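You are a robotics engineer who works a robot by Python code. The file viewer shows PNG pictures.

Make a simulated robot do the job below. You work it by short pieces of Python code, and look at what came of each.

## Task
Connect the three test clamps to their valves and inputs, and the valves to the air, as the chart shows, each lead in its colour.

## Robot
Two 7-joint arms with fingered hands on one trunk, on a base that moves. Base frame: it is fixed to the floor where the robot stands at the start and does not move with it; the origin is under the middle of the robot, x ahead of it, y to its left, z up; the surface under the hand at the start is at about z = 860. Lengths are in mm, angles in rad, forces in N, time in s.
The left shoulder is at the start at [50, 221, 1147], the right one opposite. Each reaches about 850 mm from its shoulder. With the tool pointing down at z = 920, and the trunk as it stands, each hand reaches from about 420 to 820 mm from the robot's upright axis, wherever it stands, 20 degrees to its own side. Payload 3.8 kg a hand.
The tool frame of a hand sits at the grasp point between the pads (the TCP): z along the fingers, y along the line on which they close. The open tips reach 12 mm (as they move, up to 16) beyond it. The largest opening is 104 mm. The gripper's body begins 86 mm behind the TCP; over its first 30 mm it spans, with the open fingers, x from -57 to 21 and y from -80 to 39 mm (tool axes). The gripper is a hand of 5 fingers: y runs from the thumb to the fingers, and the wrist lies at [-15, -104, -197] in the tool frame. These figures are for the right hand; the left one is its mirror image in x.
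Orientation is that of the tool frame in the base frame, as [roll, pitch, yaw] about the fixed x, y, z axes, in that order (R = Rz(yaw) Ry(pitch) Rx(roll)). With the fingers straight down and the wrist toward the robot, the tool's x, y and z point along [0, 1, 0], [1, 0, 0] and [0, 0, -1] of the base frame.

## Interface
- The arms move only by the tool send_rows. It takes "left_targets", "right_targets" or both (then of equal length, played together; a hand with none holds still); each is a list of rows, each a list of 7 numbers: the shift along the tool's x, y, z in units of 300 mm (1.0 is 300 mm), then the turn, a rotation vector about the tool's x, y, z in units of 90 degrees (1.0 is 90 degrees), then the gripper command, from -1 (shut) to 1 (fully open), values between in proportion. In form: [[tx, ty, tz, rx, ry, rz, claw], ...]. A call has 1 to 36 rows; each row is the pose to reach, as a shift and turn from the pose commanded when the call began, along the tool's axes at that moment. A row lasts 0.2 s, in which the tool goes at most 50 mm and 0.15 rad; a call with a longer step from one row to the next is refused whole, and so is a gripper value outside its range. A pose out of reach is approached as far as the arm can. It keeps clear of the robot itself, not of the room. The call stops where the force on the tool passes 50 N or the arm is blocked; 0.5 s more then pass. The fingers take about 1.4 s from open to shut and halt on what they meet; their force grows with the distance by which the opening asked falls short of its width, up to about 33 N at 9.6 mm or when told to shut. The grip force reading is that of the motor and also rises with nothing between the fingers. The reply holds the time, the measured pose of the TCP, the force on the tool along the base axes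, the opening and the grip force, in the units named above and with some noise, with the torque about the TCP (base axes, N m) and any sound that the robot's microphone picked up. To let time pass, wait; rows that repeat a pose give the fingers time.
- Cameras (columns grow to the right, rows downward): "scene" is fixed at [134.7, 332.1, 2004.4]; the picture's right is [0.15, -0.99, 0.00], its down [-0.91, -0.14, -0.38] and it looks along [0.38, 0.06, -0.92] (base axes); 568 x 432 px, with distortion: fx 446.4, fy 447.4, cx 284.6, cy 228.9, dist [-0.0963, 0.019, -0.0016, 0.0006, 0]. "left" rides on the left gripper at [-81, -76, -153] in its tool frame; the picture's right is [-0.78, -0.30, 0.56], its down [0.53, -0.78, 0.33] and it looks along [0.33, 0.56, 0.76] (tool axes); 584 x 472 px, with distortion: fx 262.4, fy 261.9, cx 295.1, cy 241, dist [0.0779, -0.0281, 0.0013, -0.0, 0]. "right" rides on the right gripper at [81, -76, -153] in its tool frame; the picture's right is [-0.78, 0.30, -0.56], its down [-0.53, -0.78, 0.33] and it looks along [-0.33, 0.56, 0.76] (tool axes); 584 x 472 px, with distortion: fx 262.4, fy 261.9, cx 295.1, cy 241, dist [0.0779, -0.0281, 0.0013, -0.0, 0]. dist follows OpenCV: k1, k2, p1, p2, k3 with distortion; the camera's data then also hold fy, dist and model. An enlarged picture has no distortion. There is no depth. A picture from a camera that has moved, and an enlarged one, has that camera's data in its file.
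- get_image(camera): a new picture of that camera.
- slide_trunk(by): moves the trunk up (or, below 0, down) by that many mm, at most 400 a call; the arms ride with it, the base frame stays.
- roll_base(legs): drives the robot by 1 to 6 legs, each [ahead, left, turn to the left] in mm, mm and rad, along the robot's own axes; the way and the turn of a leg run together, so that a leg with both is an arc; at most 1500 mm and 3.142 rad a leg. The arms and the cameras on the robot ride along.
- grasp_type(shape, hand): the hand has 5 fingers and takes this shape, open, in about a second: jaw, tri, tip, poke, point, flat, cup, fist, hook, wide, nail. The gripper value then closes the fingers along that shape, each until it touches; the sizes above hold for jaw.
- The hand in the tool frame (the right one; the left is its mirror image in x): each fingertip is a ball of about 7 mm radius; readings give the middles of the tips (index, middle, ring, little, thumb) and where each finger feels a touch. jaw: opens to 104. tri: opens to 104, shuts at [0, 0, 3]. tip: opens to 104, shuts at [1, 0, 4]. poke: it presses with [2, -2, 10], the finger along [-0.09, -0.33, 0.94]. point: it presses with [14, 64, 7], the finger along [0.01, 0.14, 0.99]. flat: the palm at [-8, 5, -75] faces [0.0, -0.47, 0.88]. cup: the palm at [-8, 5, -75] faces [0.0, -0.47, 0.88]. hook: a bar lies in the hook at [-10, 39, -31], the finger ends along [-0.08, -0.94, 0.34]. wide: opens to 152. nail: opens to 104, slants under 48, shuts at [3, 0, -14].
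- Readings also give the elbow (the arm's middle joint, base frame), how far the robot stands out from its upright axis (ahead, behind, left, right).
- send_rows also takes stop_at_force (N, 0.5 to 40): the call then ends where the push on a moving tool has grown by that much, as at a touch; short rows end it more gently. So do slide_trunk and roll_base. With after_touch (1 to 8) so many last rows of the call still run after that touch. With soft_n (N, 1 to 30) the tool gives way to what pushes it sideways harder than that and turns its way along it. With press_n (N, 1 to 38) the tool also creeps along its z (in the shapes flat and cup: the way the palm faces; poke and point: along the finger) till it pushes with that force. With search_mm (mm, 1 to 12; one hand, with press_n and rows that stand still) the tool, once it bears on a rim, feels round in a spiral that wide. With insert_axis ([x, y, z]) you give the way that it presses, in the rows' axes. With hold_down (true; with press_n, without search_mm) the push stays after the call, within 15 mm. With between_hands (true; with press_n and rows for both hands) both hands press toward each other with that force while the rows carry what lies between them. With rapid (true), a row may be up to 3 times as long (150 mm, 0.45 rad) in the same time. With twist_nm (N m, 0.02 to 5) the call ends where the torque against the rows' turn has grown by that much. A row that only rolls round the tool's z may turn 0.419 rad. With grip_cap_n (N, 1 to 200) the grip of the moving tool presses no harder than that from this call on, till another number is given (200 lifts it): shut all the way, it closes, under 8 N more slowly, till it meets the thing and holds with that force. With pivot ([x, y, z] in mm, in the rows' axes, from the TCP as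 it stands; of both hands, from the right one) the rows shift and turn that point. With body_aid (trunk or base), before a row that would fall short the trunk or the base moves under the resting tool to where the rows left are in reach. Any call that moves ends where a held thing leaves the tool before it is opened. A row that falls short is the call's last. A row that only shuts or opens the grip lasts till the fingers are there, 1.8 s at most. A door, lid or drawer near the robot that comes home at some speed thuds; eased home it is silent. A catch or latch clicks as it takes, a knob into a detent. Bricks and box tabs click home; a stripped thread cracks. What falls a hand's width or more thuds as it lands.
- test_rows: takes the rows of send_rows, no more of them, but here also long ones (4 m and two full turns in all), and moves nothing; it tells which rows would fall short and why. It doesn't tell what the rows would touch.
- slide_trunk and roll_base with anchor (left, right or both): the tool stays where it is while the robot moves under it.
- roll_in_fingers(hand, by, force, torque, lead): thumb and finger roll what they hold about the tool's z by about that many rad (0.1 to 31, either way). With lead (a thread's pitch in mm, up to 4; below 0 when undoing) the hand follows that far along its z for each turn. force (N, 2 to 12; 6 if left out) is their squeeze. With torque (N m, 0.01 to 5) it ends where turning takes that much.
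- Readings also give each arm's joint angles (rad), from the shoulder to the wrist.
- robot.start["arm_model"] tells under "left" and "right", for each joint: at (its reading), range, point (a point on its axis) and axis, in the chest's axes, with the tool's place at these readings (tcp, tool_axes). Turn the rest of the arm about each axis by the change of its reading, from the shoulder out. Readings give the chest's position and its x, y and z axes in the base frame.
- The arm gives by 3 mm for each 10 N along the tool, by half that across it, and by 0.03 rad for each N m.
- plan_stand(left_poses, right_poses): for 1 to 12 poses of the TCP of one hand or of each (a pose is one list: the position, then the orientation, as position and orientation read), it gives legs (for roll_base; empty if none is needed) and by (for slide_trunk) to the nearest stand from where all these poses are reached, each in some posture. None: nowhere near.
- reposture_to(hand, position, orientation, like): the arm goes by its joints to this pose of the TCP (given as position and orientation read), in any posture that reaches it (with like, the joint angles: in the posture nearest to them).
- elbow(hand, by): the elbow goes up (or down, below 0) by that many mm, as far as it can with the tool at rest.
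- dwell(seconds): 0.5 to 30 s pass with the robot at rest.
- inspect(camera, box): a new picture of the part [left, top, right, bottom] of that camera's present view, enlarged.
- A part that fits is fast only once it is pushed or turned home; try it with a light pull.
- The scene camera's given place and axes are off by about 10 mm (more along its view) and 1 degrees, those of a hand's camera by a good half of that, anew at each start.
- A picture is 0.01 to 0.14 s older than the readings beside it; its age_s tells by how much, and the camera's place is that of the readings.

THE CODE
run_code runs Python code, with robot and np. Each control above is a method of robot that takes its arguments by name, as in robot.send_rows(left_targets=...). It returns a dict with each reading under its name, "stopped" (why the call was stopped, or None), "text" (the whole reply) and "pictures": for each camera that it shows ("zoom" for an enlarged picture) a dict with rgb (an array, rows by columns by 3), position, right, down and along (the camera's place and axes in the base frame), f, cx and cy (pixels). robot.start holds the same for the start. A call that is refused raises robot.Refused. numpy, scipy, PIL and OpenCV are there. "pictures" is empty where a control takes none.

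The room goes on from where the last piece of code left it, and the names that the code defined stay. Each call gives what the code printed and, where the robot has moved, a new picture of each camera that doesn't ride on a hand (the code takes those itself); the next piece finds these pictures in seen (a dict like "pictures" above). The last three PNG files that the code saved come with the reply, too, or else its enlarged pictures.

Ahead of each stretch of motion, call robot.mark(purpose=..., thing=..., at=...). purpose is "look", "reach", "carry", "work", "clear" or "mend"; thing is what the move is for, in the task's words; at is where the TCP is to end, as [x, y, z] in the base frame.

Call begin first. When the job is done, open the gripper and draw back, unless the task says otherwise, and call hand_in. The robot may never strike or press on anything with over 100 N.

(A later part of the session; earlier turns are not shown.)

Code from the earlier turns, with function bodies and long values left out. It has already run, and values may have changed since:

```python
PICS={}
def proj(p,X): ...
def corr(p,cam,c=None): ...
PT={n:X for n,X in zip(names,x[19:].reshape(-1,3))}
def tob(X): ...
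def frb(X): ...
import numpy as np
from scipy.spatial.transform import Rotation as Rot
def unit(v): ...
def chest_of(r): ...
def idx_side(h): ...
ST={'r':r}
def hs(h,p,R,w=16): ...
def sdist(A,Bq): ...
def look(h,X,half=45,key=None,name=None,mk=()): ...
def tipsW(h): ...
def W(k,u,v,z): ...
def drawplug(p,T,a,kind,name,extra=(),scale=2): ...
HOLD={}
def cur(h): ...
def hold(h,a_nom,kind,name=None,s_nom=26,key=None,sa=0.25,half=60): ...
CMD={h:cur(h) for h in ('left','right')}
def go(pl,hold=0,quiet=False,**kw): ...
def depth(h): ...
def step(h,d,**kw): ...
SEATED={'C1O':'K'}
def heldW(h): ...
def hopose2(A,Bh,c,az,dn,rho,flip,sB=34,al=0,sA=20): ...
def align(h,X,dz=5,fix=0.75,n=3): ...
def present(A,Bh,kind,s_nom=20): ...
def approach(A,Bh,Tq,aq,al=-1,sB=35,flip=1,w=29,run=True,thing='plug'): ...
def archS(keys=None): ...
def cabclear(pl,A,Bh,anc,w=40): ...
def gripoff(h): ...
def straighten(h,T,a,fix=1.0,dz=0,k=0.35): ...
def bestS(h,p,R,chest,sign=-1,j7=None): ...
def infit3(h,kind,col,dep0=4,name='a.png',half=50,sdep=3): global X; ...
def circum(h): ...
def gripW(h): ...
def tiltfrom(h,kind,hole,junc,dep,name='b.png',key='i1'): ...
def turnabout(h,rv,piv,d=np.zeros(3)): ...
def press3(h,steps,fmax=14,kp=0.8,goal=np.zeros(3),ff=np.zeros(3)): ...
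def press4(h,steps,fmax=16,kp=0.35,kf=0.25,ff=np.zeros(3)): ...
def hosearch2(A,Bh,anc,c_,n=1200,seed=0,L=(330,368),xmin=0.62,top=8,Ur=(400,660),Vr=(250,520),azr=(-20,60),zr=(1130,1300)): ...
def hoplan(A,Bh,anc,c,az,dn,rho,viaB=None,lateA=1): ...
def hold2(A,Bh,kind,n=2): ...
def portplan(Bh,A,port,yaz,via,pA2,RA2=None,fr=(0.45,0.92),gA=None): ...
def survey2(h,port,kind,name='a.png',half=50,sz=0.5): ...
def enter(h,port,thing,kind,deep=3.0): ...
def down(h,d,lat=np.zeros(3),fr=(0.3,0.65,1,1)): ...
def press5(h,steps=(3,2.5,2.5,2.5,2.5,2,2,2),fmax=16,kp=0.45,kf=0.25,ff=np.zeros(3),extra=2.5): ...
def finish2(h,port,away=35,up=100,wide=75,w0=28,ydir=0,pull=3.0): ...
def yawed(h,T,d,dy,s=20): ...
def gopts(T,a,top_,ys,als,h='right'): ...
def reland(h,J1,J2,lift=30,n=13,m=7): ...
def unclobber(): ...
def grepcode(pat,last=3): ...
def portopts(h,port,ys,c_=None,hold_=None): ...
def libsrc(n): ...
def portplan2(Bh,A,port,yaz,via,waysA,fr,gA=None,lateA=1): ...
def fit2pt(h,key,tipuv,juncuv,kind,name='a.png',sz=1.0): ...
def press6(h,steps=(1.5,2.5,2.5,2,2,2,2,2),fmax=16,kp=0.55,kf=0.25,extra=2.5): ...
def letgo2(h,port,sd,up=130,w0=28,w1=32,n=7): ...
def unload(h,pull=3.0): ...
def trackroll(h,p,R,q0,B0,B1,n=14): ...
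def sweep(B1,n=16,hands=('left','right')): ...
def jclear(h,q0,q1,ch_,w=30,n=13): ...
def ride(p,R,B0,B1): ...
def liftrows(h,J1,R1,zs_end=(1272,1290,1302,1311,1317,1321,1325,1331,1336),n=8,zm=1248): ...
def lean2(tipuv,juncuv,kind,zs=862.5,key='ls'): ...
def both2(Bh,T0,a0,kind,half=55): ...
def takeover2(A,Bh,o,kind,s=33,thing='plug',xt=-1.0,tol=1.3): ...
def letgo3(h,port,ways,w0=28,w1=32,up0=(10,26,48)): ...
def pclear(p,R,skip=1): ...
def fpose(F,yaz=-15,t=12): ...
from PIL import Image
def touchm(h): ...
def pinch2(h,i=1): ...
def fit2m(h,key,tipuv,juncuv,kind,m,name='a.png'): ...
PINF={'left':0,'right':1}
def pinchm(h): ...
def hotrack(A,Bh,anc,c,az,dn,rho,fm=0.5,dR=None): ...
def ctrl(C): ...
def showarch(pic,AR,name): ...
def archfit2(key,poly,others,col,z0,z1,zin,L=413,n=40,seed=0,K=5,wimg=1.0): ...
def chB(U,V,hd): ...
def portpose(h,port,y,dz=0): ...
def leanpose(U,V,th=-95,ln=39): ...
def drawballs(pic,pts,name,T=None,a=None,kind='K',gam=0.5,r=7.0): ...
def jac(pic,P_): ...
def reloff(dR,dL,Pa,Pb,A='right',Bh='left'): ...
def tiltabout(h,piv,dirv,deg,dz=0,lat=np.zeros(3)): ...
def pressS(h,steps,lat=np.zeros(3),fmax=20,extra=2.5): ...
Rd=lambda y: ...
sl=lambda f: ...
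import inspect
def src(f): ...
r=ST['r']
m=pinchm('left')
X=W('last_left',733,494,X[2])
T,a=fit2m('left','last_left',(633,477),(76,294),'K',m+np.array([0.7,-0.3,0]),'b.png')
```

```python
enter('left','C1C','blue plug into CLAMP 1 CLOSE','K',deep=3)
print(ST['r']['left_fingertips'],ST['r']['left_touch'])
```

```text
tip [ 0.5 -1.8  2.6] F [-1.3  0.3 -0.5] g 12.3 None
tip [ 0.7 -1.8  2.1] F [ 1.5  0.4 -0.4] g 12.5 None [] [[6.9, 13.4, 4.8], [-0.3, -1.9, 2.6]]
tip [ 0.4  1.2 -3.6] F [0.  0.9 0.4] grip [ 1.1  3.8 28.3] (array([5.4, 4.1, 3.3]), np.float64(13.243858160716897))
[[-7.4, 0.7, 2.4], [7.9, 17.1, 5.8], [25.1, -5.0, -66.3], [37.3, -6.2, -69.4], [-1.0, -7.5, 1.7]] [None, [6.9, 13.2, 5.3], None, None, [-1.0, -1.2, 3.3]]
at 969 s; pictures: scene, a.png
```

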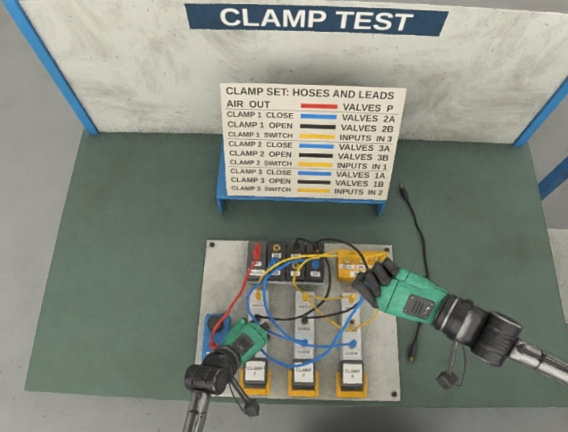

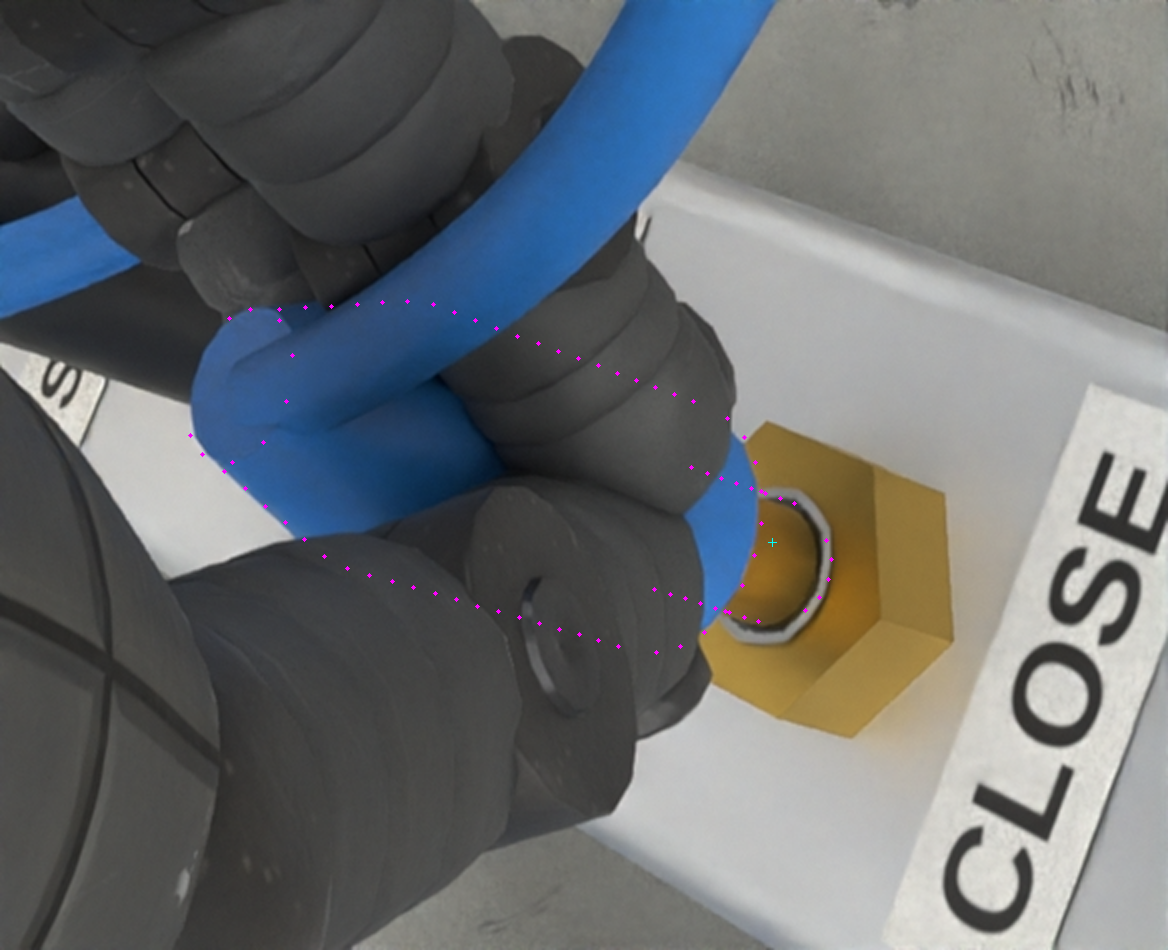

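```python
T_,a_,Xh=tiltfrom('left','K',(772,565),(238,385),3.2)
```

```text
hole [-0.7  1.4  0. ] axis [  -2.5    0.2 -100. ]
left tip(tool) [-1.3  1.1 34.1] alpha 7.6 ay -6.9 s 30.7 off [3.1 4.1 0.9] tip(bench) [327.9 376.  917.7] tilt 1.4
at 969 s; pictures: b.png
```

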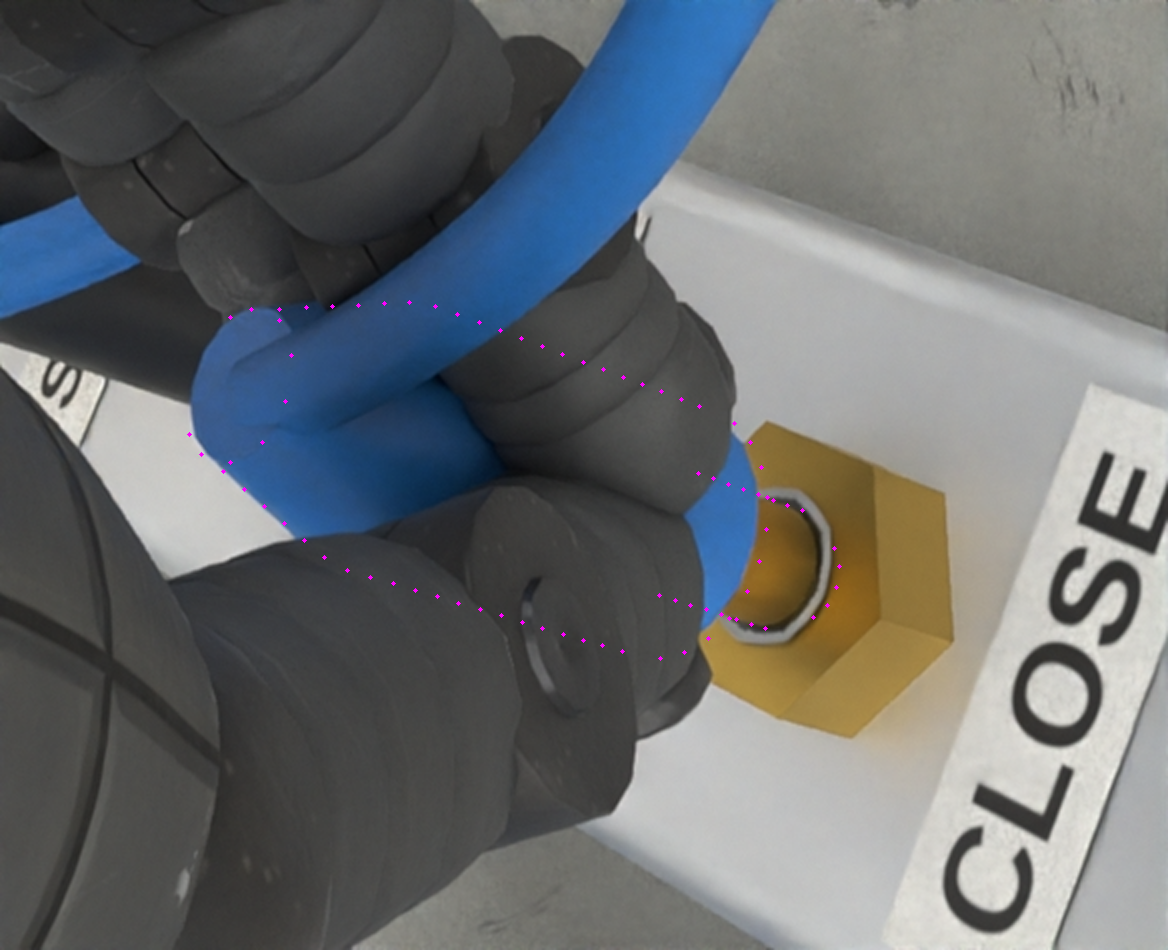

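```python
X=Xh
ok=press6('left',steps=(2.5,2.5,2.5,2.5,2,2,2,2,2)); print(ok)
z=look('left',X+[0,0,18],50,'i1'); drawplug(z,*heldW('left'),'K','a.png',[X])
```

```text
tip [-0.5 -1.  -4.8] grip [ 0.2 -1. ] [3.4 4.8 3.8] F [-0.9 -0.3  3.4] g 19.0 None []
tip [-1.3 -1.7 -5.8] grip [-0.4 -1.8] [3.6 4.9 3.9] F [-1.2  0.8  3.3] g 17.8 None []
tip [-1.  -0.3 -7.4] grip [-0.1 -0.3] [3.6 4.9 3.9] F [-1.3  0.8  5.6] g 18.2 None []
tip [-0.6 -0.1 -7.9] grip [ 0.1 -0.2] [3.6 4.9 3.9] F [-1.  -1.   8.7] g 17.9 None []
tip [ 0.3 -0.6 -8.7] grip [ 1.1 -0.7] [3.6 4.9 3.9] F [-2.5 -0.2 10.1] g 18.6 None []
tip [ 0.2 -0.6 -9.6] grip [ 0.9 -0.7] [3.6 4.9 3.9] F [-3.9 -0.2 13.3] g 17.7 None []
tip [ -0.5   1.7 -10.6] grip [0.1 1.7] [3.6 4.9 3.9] F [-1.7 -1.5 12.7] g 18.2 None []
tip [ -1.   -0.3 -14.5] grip [-0.3 -0.4] [3.6 4.9 3.9] F [-1.6  1.1  8. ] g 18.2 None ['heard: snap']
tip [ -1.4  -0.4 -16. ] grip [-0.8 -0.5] [3.6 4.9 3.9] F [ 0.2  2.5 12.2] g 18.0 None []
True
at 976 s; pictures: scene, a.png
```

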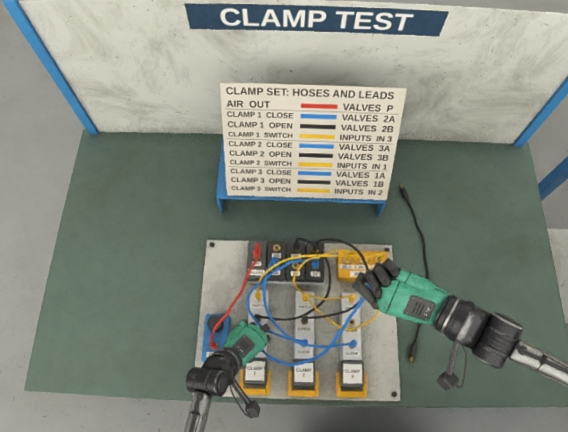

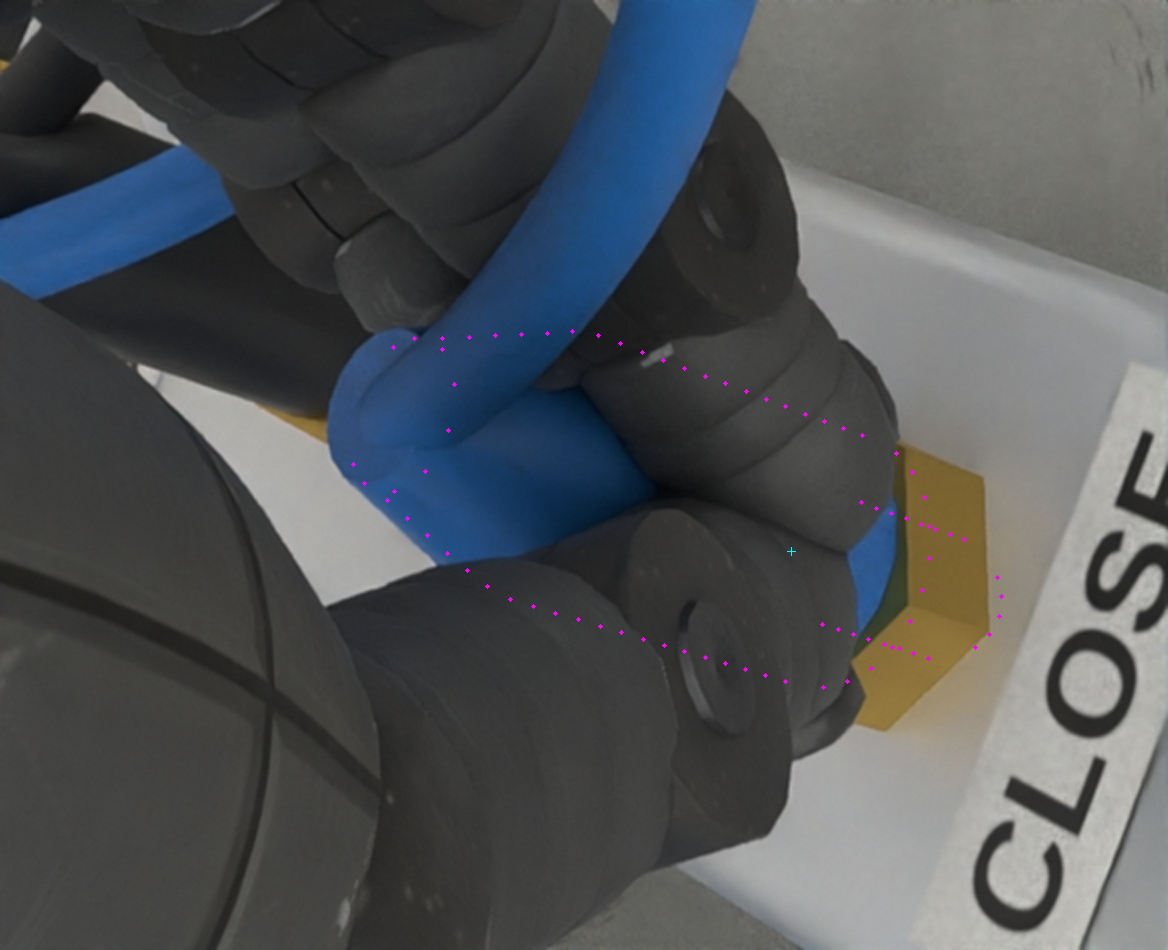

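```python
unload('left',6)
p,R=CMD['left']
for sd in ([0,0,0],[10,5,0],[15,0,0],[20,-10,0],[20,20,0],[10,-20,0]):
    zz=np.array([6,15,25,36,50,64,75])/75*130; ff=[0,0.1,0.35,0.65,0.87,0.97,1]
    print(sd,[{k:round(sdist(hs('left',p+[0,0,z]+frb(np.array(sd,float))*f,R,30),archS([k]))) for k in ('R','B1','B2')} for z,f in list(zip(zz,ff))[::2]])
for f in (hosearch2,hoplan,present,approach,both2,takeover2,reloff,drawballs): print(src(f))
```

```text
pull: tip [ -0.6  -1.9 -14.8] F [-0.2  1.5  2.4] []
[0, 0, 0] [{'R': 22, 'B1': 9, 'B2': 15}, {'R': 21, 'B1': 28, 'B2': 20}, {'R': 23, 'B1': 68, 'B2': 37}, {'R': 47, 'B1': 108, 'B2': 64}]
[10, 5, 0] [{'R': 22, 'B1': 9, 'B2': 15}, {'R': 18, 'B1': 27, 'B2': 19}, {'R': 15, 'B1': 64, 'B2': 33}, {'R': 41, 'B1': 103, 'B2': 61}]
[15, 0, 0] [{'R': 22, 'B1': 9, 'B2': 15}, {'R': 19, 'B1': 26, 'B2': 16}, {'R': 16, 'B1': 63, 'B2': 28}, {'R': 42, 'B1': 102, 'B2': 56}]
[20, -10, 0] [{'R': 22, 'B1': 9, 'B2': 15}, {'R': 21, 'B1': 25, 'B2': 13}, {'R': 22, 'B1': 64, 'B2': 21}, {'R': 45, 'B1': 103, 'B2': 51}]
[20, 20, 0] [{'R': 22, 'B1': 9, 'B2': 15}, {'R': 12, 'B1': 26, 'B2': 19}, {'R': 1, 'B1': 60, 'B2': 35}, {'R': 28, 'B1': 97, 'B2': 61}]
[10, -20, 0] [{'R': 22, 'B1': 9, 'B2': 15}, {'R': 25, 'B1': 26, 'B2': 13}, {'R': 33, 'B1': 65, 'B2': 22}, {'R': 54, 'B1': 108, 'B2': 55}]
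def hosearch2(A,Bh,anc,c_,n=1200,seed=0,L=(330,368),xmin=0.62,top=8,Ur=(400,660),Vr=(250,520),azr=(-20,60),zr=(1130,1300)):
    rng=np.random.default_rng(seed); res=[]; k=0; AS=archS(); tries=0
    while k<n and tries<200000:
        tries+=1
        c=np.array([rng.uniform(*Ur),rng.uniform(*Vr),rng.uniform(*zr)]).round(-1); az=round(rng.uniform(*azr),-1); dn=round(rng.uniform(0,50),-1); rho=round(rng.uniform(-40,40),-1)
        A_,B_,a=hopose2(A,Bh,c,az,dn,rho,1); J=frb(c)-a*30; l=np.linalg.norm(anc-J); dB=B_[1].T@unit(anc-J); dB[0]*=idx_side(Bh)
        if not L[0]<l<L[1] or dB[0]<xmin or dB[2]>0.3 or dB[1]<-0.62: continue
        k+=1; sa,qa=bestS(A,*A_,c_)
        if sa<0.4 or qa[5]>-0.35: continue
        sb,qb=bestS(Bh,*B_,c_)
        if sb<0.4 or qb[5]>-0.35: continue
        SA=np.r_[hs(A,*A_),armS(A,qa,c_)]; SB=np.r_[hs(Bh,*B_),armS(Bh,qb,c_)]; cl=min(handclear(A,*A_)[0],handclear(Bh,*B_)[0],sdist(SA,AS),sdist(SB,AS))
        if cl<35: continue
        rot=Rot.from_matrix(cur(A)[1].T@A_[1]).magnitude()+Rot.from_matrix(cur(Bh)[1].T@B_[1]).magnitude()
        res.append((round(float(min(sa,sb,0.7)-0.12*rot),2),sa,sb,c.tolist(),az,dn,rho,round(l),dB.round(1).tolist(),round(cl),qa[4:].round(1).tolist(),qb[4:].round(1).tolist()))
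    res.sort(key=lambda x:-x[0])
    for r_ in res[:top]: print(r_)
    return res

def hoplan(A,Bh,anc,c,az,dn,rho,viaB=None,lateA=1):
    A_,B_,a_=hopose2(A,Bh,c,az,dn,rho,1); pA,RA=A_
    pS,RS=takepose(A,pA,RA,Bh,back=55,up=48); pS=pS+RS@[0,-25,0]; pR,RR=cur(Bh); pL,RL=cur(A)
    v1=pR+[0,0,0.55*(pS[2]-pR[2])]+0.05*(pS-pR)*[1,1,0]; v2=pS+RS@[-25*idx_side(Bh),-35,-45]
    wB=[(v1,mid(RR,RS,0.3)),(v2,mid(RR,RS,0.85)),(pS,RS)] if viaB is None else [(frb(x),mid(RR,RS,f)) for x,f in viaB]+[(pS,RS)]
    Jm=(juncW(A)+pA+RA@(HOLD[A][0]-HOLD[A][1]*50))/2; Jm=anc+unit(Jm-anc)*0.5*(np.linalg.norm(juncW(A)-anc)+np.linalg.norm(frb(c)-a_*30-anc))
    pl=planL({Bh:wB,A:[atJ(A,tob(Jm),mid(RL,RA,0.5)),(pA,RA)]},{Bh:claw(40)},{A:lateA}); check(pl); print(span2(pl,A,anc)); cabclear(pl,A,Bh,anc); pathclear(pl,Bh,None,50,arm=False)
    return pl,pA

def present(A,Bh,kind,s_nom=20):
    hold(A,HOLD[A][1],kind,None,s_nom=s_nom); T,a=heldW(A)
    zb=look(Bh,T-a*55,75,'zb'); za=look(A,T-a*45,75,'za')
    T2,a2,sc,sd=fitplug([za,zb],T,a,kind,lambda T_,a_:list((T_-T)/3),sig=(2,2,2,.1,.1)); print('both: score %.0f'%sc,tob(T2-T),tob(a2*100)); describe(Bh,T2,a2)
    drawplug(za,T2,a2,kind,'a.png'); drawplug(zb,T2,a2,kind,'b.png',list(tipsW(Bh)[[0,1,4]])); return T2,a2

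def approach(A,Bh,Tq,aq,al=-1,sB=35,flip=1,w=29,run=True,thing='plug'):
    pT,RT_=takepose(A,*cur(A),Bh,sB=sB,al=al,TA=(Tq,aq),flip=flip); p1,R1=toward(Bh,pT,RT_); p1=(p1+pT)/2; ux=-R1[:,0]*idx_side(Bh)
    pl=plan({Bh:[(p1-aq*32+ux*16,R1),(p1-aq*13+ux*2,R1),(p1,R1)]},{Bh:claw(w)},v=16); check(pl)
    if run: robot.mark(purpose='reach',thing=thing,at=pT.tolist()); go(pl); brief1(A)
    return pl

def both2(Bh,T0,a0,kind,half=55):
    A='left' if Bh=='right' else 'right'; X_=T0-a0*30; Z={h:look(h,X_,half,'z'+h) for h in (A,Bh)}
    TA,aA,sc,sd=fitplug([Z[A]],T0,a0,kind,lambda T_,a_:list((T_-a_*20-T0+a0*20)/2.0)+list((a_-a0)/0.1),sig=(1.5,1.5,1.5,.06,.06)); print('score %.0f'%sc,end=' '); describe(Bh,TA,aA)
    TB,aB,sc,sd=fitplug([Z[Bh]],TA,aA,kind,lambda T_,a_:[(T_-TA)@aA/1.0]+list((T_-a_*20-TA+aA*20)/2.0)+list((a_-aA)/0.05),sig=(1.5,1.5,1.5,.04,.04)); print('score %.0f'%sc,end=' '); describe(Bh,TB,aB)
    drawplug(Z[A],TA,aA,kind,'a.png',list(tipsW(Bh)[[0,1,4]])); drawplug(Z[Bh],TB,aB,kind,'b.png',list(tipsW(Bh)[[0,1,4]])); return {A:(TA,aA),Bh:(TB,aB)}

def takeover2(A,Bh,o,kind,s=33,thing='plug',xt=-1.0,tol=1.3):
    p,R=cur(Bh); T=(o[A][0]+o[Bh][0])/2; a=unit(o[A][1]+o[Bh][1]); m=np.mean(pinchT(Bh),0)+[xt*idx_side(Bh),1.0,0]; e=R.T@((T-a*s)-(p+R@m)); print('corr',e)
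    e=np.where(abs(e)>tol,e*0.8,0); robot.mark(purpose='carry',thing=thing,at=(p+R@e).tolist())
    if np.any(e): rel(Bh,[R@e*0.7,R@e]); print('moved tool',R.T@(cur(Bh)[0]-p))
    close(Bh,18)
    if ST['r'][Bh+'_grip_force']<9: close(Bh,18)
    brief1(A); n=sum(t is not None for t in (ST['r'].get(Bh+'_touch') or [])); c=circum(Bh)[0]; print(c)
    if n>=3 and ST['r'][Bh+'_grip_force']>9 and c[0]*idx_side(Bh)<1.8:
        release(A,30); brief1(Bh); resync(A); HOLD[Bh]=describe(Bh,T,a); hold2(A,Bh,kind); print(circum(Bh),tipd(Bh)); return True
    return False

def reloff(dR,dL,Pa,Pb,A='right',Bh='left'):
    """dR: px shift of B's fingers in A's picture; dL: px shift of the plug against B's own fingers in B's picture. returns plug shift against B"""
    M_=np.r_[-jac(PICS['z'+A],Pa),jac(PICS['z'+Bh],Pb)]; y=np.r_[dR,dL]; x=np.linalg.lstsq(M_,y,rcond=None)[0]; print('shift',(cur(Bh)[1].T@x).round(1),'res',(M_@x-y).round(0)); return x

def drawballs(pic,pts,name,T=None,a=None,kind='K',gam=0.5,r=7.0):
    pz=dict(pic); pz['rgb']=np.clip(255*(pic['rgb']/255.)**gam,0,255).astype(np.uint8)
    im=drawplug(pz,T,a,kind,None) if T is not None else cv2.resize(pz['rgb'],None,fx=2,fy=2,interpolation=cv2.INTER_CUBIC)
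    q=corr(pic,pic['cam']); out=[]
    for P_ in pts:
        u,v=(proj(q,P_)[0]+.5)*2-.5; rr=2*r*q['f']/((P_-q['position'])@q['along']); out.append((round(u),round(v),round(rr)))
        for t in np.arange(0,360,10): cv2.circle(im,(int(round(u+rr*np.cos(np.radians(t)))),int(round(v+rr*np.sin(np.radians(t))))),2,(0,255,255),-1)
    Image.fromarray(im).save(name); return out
at 976 s; pictures: scene
```

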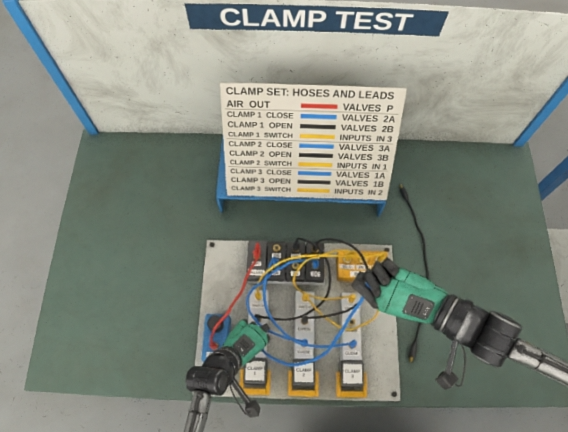

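```python
letgo2('left','C1C',[14,0,0],up=130)
print(SEATED)
try: SEATED.add('C1C')
except Exception: 
    try: SEATED.append('C1C')
    except Exception: SEATED['C1C']=True
anc=PT['C1C']+[0,0,37]
z=look('left',PT['C1C']+[0,0,30],90,'l1'); Image.fromarray(z['rgb']).resize((1168,944)).save('b.png')
hold('right',HOLD['right'][1],'K','a.png',s_nom=21)
ch=chest_of(ST['r'])
res=hosearch2('right','left',anc,ch,n=900,Ur=(380,600),Vr=(20,280),azr=(-70,10))
```

```text
t 977.4 None [] left [322.9 374.  939.9] F [0.0, 0.0, 0.3] w 30.9 g 0.0 tips [-9.3, 21.7, 3.6] [0.1, -22.3, 2.7] touch []
["left joints allow a turn about the tool's z of: [2.443, -3.316]"]
err [0.2 1.6 0.2] 0.006 t 979.2 None [] left [ 333.   373.8 1072.2] F [-0.2, 0.1, 0.1] w 33.1 g 0.0 tips [-8.9, 23.0, 4.3] [-0.3, -24.0, 2.7] touch []
{'C1O': 'K', '2B': 'K', 'AIR': 'R', 'P': 'R', 'C2C': 'B', '3A': 'B', 'C2S': 'Y', 'IN1': 'Y', 'C3C': 'blue', '1A': 'blue', 'C1S': 'yellow', 'IN3': 'yellow', 'C3S': 'Y3', 'IN2': 'Y3', 'C2O': 'K2', '3B': 'K2'}
score 51 right tip(tool) [-17.1   0.5 -16.6] alpha -99.6 ay 3.7 s 20.5 off [-0.1  0.5  1.1] tip(bench) [ 398.8  155.9 1297. ] tilt 142.3
(0.29, 0.7, 0.65, [480.0, 80.0, 1140.0], -50.0, 30.0, -20.0, 365, [0.8, -0.5, -0.4], 72, [-0.7, -0.6, 2.3], [2.2, -1.3, -2.0])
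(0.27, 0.71, 0.63, [390.0, 110.0, 1180.0], -40.0, 20.0, -10.0, 342, [0.7, -0.6, -0.3], 99, [-0.9, -0.6, 2.2], [2.0, -1.4, -1.8])
(0.26, 0.67, 0.62, [470.0, 100.0, 1150.0], -50.0, 30.0, -20.0, 352, [0.8, -0.5, -0.4], 74, [-0.6, -0.7, 2.3], [2.2, -1.4, -2.0])
(0.25, 0.7, 0.61, [410.0, 110.0, 1200.0], -50.0, 30.0, -20.0, 362, [0.8, -0.6, -0.2], 99, [-0.4, -0.8, 2.1], [2.2, -1.4, -1.8])
(0.23, 0.58, 0.58, [400.0, 170.0, 1230.0], -40.0, 40.0, -20.0, 353, [0.8, -0.6, 0.2], 99, [-0.3, -0.7, 2.4], [2.2, -1.4, -1.6])
(0.21, 0.62, 0.56, [410.0, 150.0, 1230.0], -50.0, 10.0, -20.0, 350, [0.7, -0.5, -0.4], 99, [-0.4, -0.8, 2.0], [2.2, -1.4, -2.0])
(0.21, 0.57, 0.61, [490.0, 120.0, 1150.0], -40.0, 50.0, -20.0, 357, [0.8, -0.6, -0.0], 73, [-0.5, -0.4, 2.4], [2.2, -1.4, -1.7])
(0.21, 0.53, 0.73, [430.0, 180.0, 1240.0], -10.0, 40.0, -10.0, 366, [0.7, -0.6, 0.3], 99, [-1.5, -0.4, -2.4], [1.8, -1.3, -1.2])
at 979 s; pictures: scene, b.png, a.png
```

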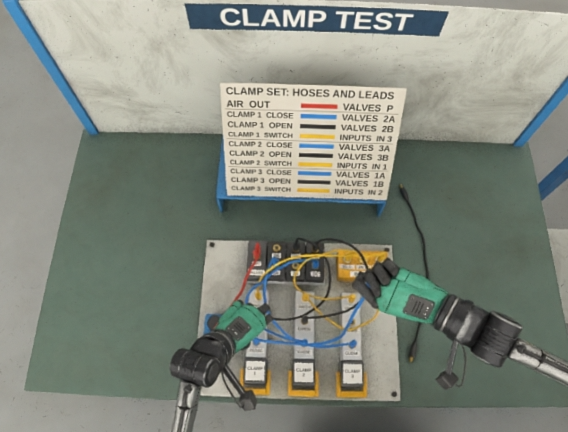

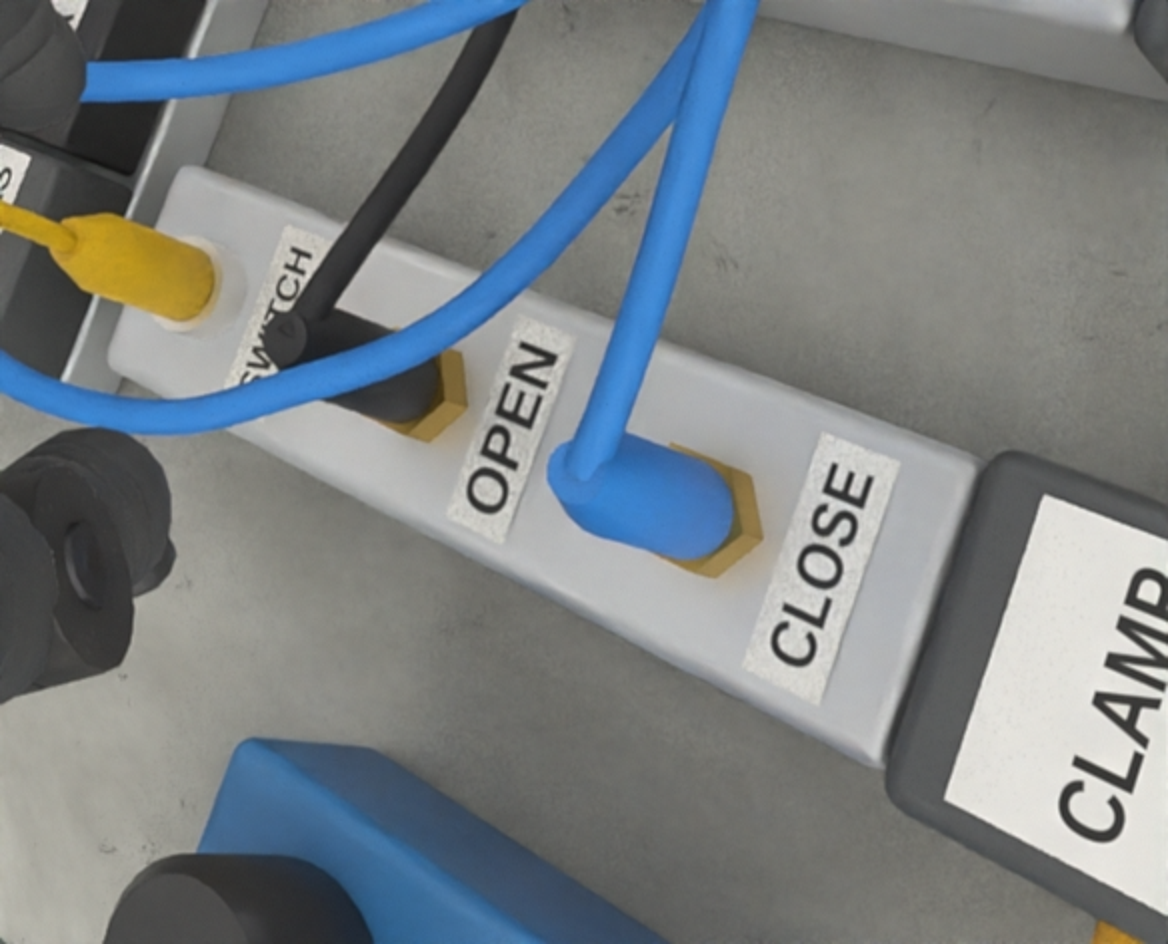

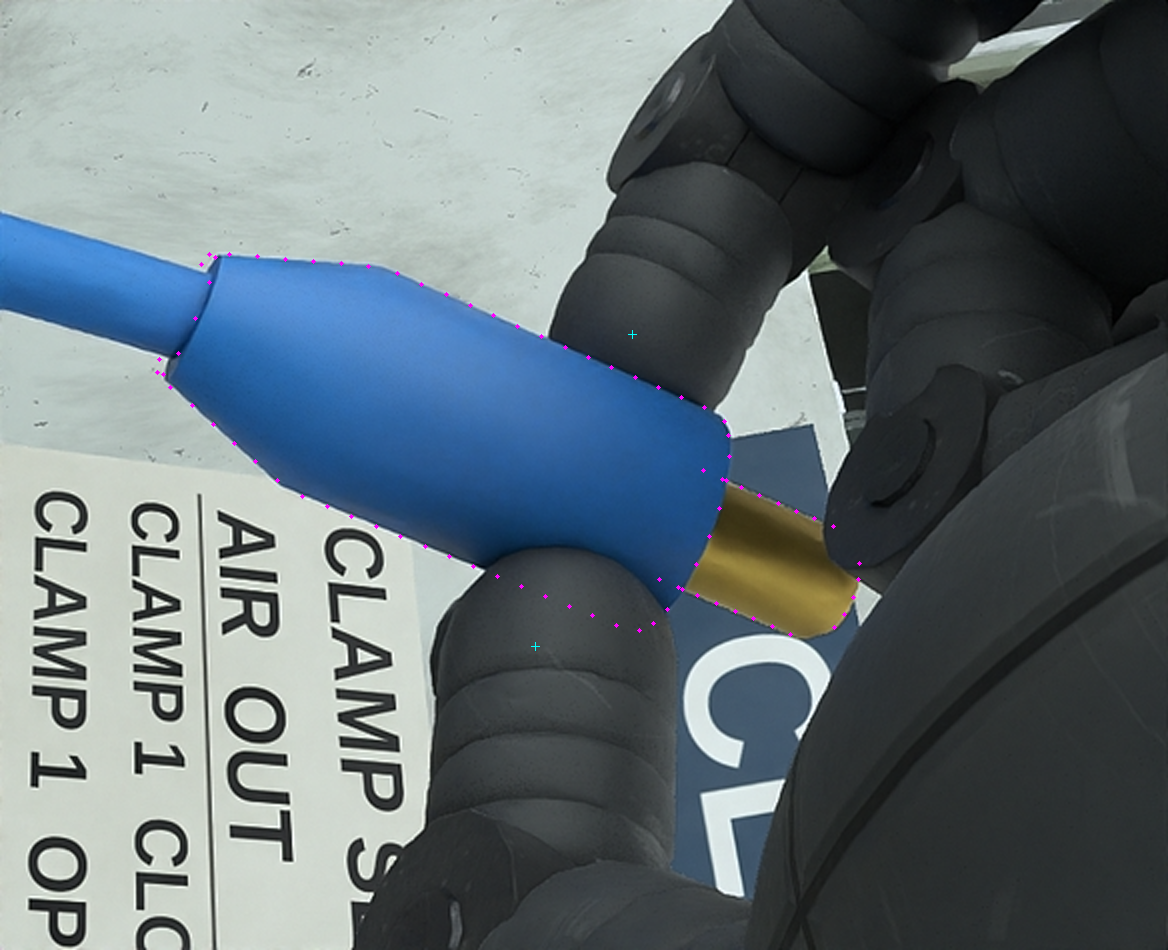

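```python
SEATED['C1C']='B3'
def hoeval(A,Bh,anc,c,az,dn,rho,c_):
    A_,B_,a=hopose2(A,Bh,np.array(c,float),az,dn,rho,1); J=frb(np.array(c,float))-a*30; l=np.linalg.norm(anc-J); dB=B_[1].T@unit(anc-J); dB[0]*=idx_side(Bh)
    sa,qa=bestS(A,*A_,c_); sb,qb=bestS(Bh,*B_,c_)
    rA=Rot.from_matrix(cur(A)[1].T@A_[1]).magnitude(); rB=Rot.from_matrix(cur(Bh)[1].T@B_[1]).magnitude()
    print(c,az,dn,rho,'S',sa,sb,'l',round(l),'dB',dB.round(2),'rot',round(rA,2),round(rB,2),None if qa is None else qa[4:].round(1),None if qb is None else qb[4:].round(1))
hoeval('right','left',PT['C2O']+[0,0,37],(540,90,1225),-32,24,-26,ch)
for c,az,dn,rho in [((485,205,1225),-32,24,-26),((470,180,1215),-32,24,-26),((450,160,1215),-35,24,-26),((450,150,1200),-38,28,-22),((430,150,1210),-38,28,-22),((460,170,1210),-30,30,-20),((440,160,1220),-38,30,-26),((440,130,1190),-42,28,-22),((420,130,1200),-42,28,-22)]:
    hoeval('right','left',anc,c,az,dn,rho,ch)
```

```text
(540, 90, 1225) -32 24 -26 S 0.58 0.92 l 347 dB [ 0.8 -0.6 -0.2] rot 1.26 1.34 [-2.1 -0.3 -2. ] [ 1.9 -1.1 -1.7]
(485, 205, 1225) -32 24 -26 S 0.37 0.77 l 347 dB [ 0.8 -0.6 -0.2] rot 1.26 1.34 [-0.7 -0.1  2.5] [ 2.1 -1.2 -1.7]
(470, 180, 1215) -32 24 -26 S 0.49 0.82 l 346 dB [ 0.7 -0.7 -0.2] rot 1.26 1.34 [-0.5 -0.1  2.4] [ 2.  -1.2 -1.7]
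(450, 160, 1215) -35 24 -26 S 0.6 0.81 l 350 dB [ 0.7 -0.7 -0.2] rot 1.26 1.37 [-0.4 -0.3  2.3] [ 2.1 -1.2 -1.7]
(450, 150, 1200) -38 28 -22 S 0.61 0.73 l 346 dB [ 0.8 -0.6 -0.2] rot 1.36 1.41 [-0.5 -0.4  2.3] [ 2.1 -1.3 -1.7]
(430, 150, 1210) -38 28 -22 S 0.64 0.72 l 349 dB [ 0.7 -0.7 -0.1] rot 1.36 1.41 [-0.4 -0.5  2.3] [ 2.1 -1.2 -1.7]
(460, 170, 1210) -30 30 -20 S 0.51 0.79 l 347 dB [ 0.8 -0.6 -0.1] rot 1.39 1.31 [-0.6 -0.2  2.3] [ 2.  -1.2 -1.6]
(440, 160, 1220) -38 30 -26 S 0.61 0.72 l 354 dB [ 0.7 -0.7 -0.1] rot 1.37 1.34 [-0.2 -0.4  2.3] [ 2.1 -1.2 -1.6]
(440, 130, 1190) -42 28 -22 S 0.68 0.72 l 348 dB [ 0.7 -0.6 -0.2] rot 1.37 1.46 [-0.4 -0.6  2.3] [ 2.1 -1.3 -1.8]
(420, 130, 1200) -42 28 -22 S 0.7 0.7 l 351 dB [ 0.7 -0.7 -0.2] rot 1.37 1.46 [-0.4 -0.6  2.2] [ 2.2 -1.3 -1.7]
at 979 s; pictures: none, as the robot has not moved
```

```python
hoeval('right','left',anc,(450,140,1190),-42,28,-17,ch)
pl,pA=hoplan('right','left',anc,np.array([450,140,1190.]),-42,28,-17)
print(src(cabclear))
```

```text
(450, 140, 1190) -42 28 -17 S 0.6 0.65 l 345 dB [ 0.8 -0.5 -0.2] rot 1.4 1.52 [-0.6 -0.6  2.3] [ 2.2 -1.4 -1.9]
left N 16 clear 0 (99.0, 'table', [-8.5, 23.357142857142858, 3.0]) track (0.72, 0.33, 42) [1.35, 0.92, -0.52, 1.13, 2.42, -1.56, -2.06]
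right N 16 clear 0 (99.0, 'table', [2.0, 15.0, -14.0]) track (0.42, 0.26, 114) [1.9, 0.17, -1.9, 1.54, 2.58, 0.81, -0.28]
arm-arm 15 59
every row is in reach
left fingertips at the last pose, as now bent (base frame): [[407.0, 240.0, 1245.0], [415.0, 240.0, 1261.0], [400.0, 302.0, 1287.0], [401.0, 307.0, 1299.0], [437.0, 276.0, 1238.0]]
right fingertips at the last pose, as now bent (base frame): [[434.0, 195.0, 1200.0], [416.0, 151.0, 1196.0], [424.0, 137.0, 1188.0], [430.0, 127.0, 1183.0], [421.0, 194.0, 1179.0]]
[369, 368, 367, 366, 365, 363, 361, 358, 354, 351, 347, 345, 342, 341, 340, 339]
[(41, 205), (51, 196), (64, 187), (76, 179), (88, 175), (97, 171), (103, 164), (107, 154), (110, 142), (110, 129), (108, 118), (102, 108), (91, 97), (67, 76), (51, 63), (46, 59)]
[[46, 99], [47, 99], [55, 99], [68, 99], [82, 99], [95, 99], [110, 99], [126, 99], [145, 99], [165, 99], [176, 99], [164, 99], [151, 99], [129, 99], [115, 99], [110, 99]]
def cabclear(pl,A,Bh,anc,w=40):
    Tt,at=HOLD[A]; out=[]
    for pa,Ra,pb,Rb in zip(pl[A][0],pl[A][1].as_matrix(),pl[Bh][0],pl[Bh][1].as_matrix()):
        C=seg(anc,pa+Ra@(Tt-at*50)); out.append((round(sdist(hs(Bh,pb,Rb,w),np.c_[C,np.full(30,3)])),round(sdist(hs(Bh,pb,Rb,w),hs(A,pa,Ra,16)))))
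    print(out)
at 979 s; pictures: scene
```

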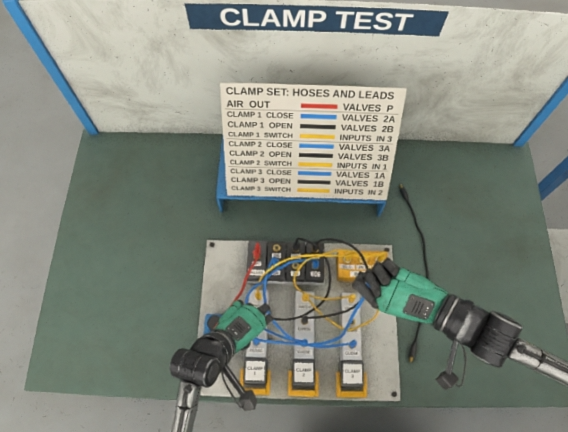

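```python
robot.mark(purpose='carry',thing='second blue plug, to hand it to the left hand',at=[float(x) for x in pA])
go(pl,hold=1)
print(ST['r']['right_joint angles'],ST['r']['left_joint angles'])
present('right','left','K',21)
```

```text
["left joints allow a turn about the tool's z of: [1.222, -1.745]", "right joints allow a turn about the tool's z of: [0.349, -4.189]"]
err [-0.2  0.5 -0. ] 0.006 t 983.1 None [] left [ 446.9  206.8 1247.8] F [1.0, 0.4, -0.6] w 39.9 g 0.0 tips [-8.5, 26.2, 4.4] [0.3, -28.1, 3.3] touch []
err [ 2.6  0.3 -1. ] 0.002 t 983.1 None [] right [ 458.   151.4 1187.9] F [0.2, -1.0, 0.1] w 10.4 g 12.1 tips [3.0, 11.1, -13.7] [2.7, -13.8, -16.5] touch [[3.2, 6.8, -14.1], [2.1, -7.8, -14.6]]
[1.897, 0.18, -1.883, 1.552, 2.595, 0.803, -0.302] [1.621, 1.068, -1.047, 1.143, 2.752, -1.456, -2.22]
score 54 right tip(tool) [-17.1   1.  -16.5] alpha -99.1 ay 4.3 s 20.1 off [-0.2  0.9  1.8] tip(bench) [ 459.8  126.8 1183.2] tilt 69.1
both: score 65 [ 1.9  0.3 -0.1] [ 55.4 -75.2 -35.7]
left tip(tool) [-47.4  25.8  90.8] alpha 0.8 ay 2.5 s 88.8 off [-46.5  22.6  -1.7] tip(bench) [ 461.7  127.2 1183.1] tilt 69.1
at 983 s; pictures: scene, a.png, b.png
```

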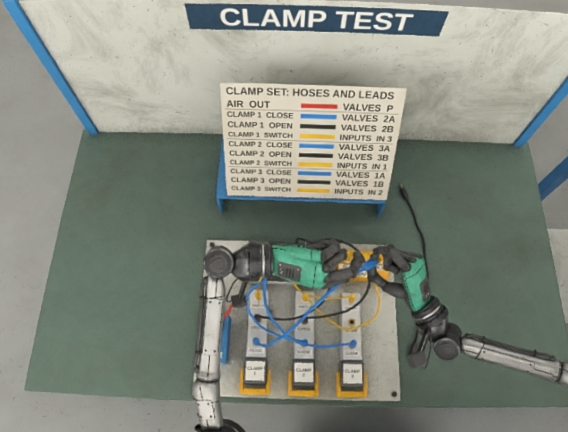

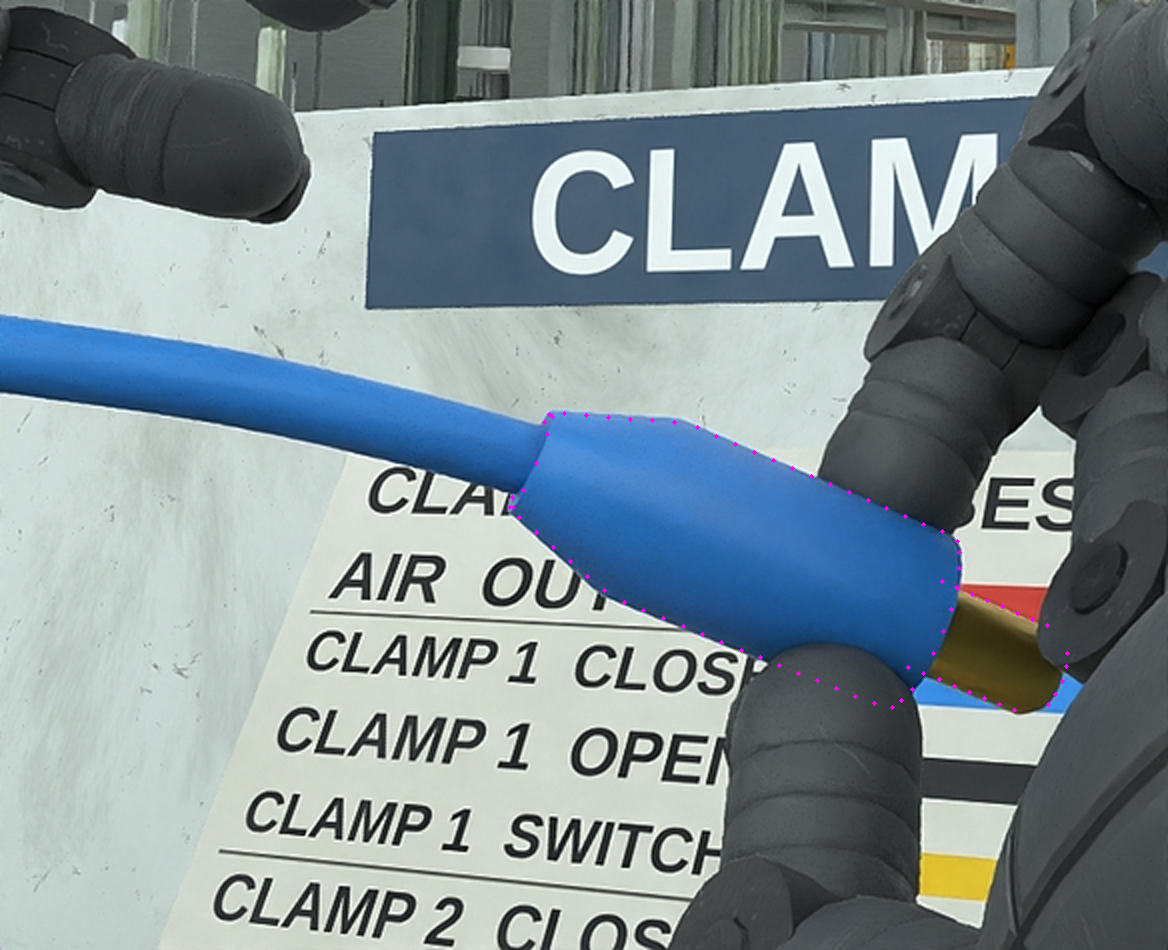

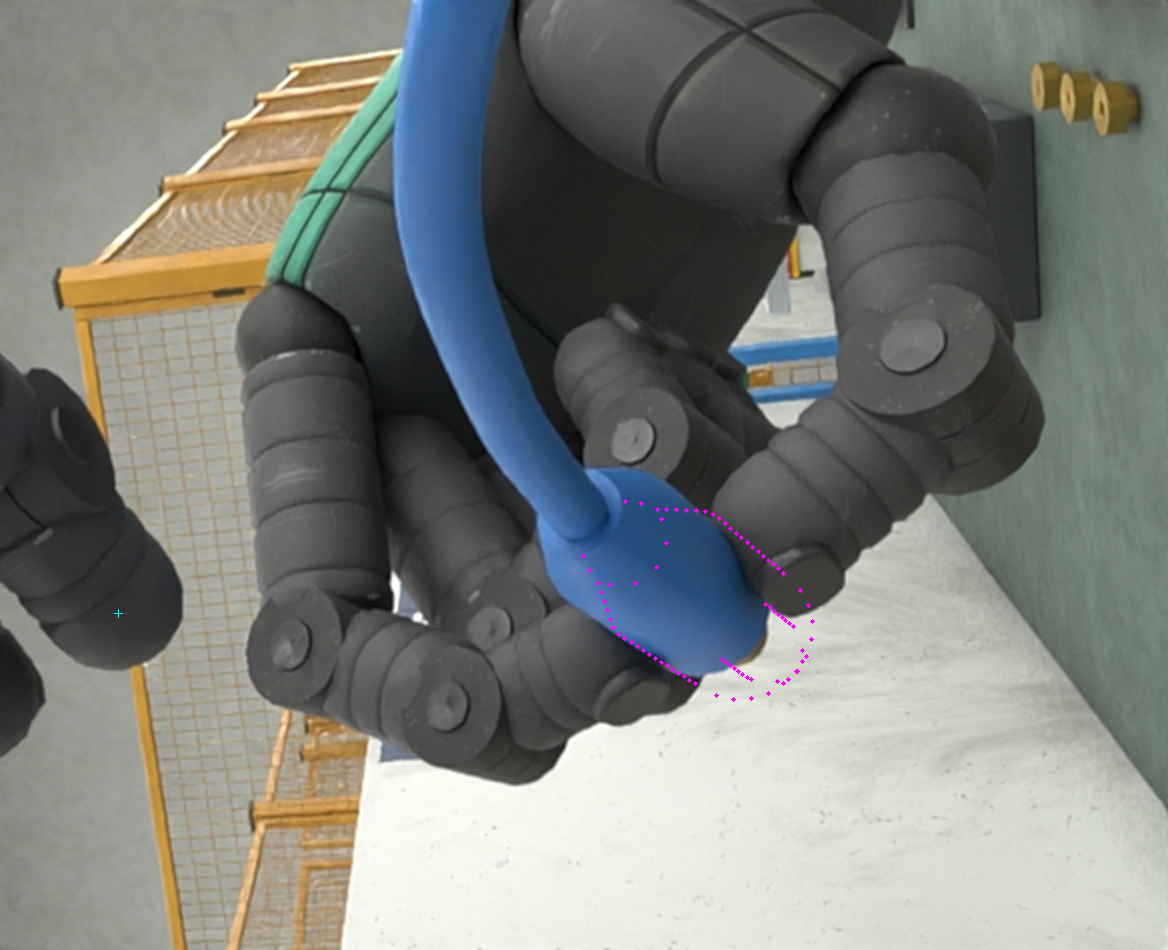

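```python
Tq,aq=heldW('right')
print(drawballs(PICS['za'],tipsW('left')[[0,1,4]],'a.png',Tq,aq,gam=0.7))
print(drawballs(PICS['zb'],np.r_[tipsW('left')[[0,1,4]],tipsW('right')[[0,4]]],'b.png',Tq,aq,gam=0.7))
q=corr(PICS['zb'],'left'); print((proj(q,Tq-aq*50)[0]+.5)*2-.5)
```

```text
[(297, -79, 79), (368, -224, 75), (220, 123, 62)]
[(118, 613, 74), (-27, 698, 72), (224, 1214, 87), (629, 640, 61), (808, 500, 63)]
[618.  496.9]
at 983 s; pictures: a.png, b.png
```

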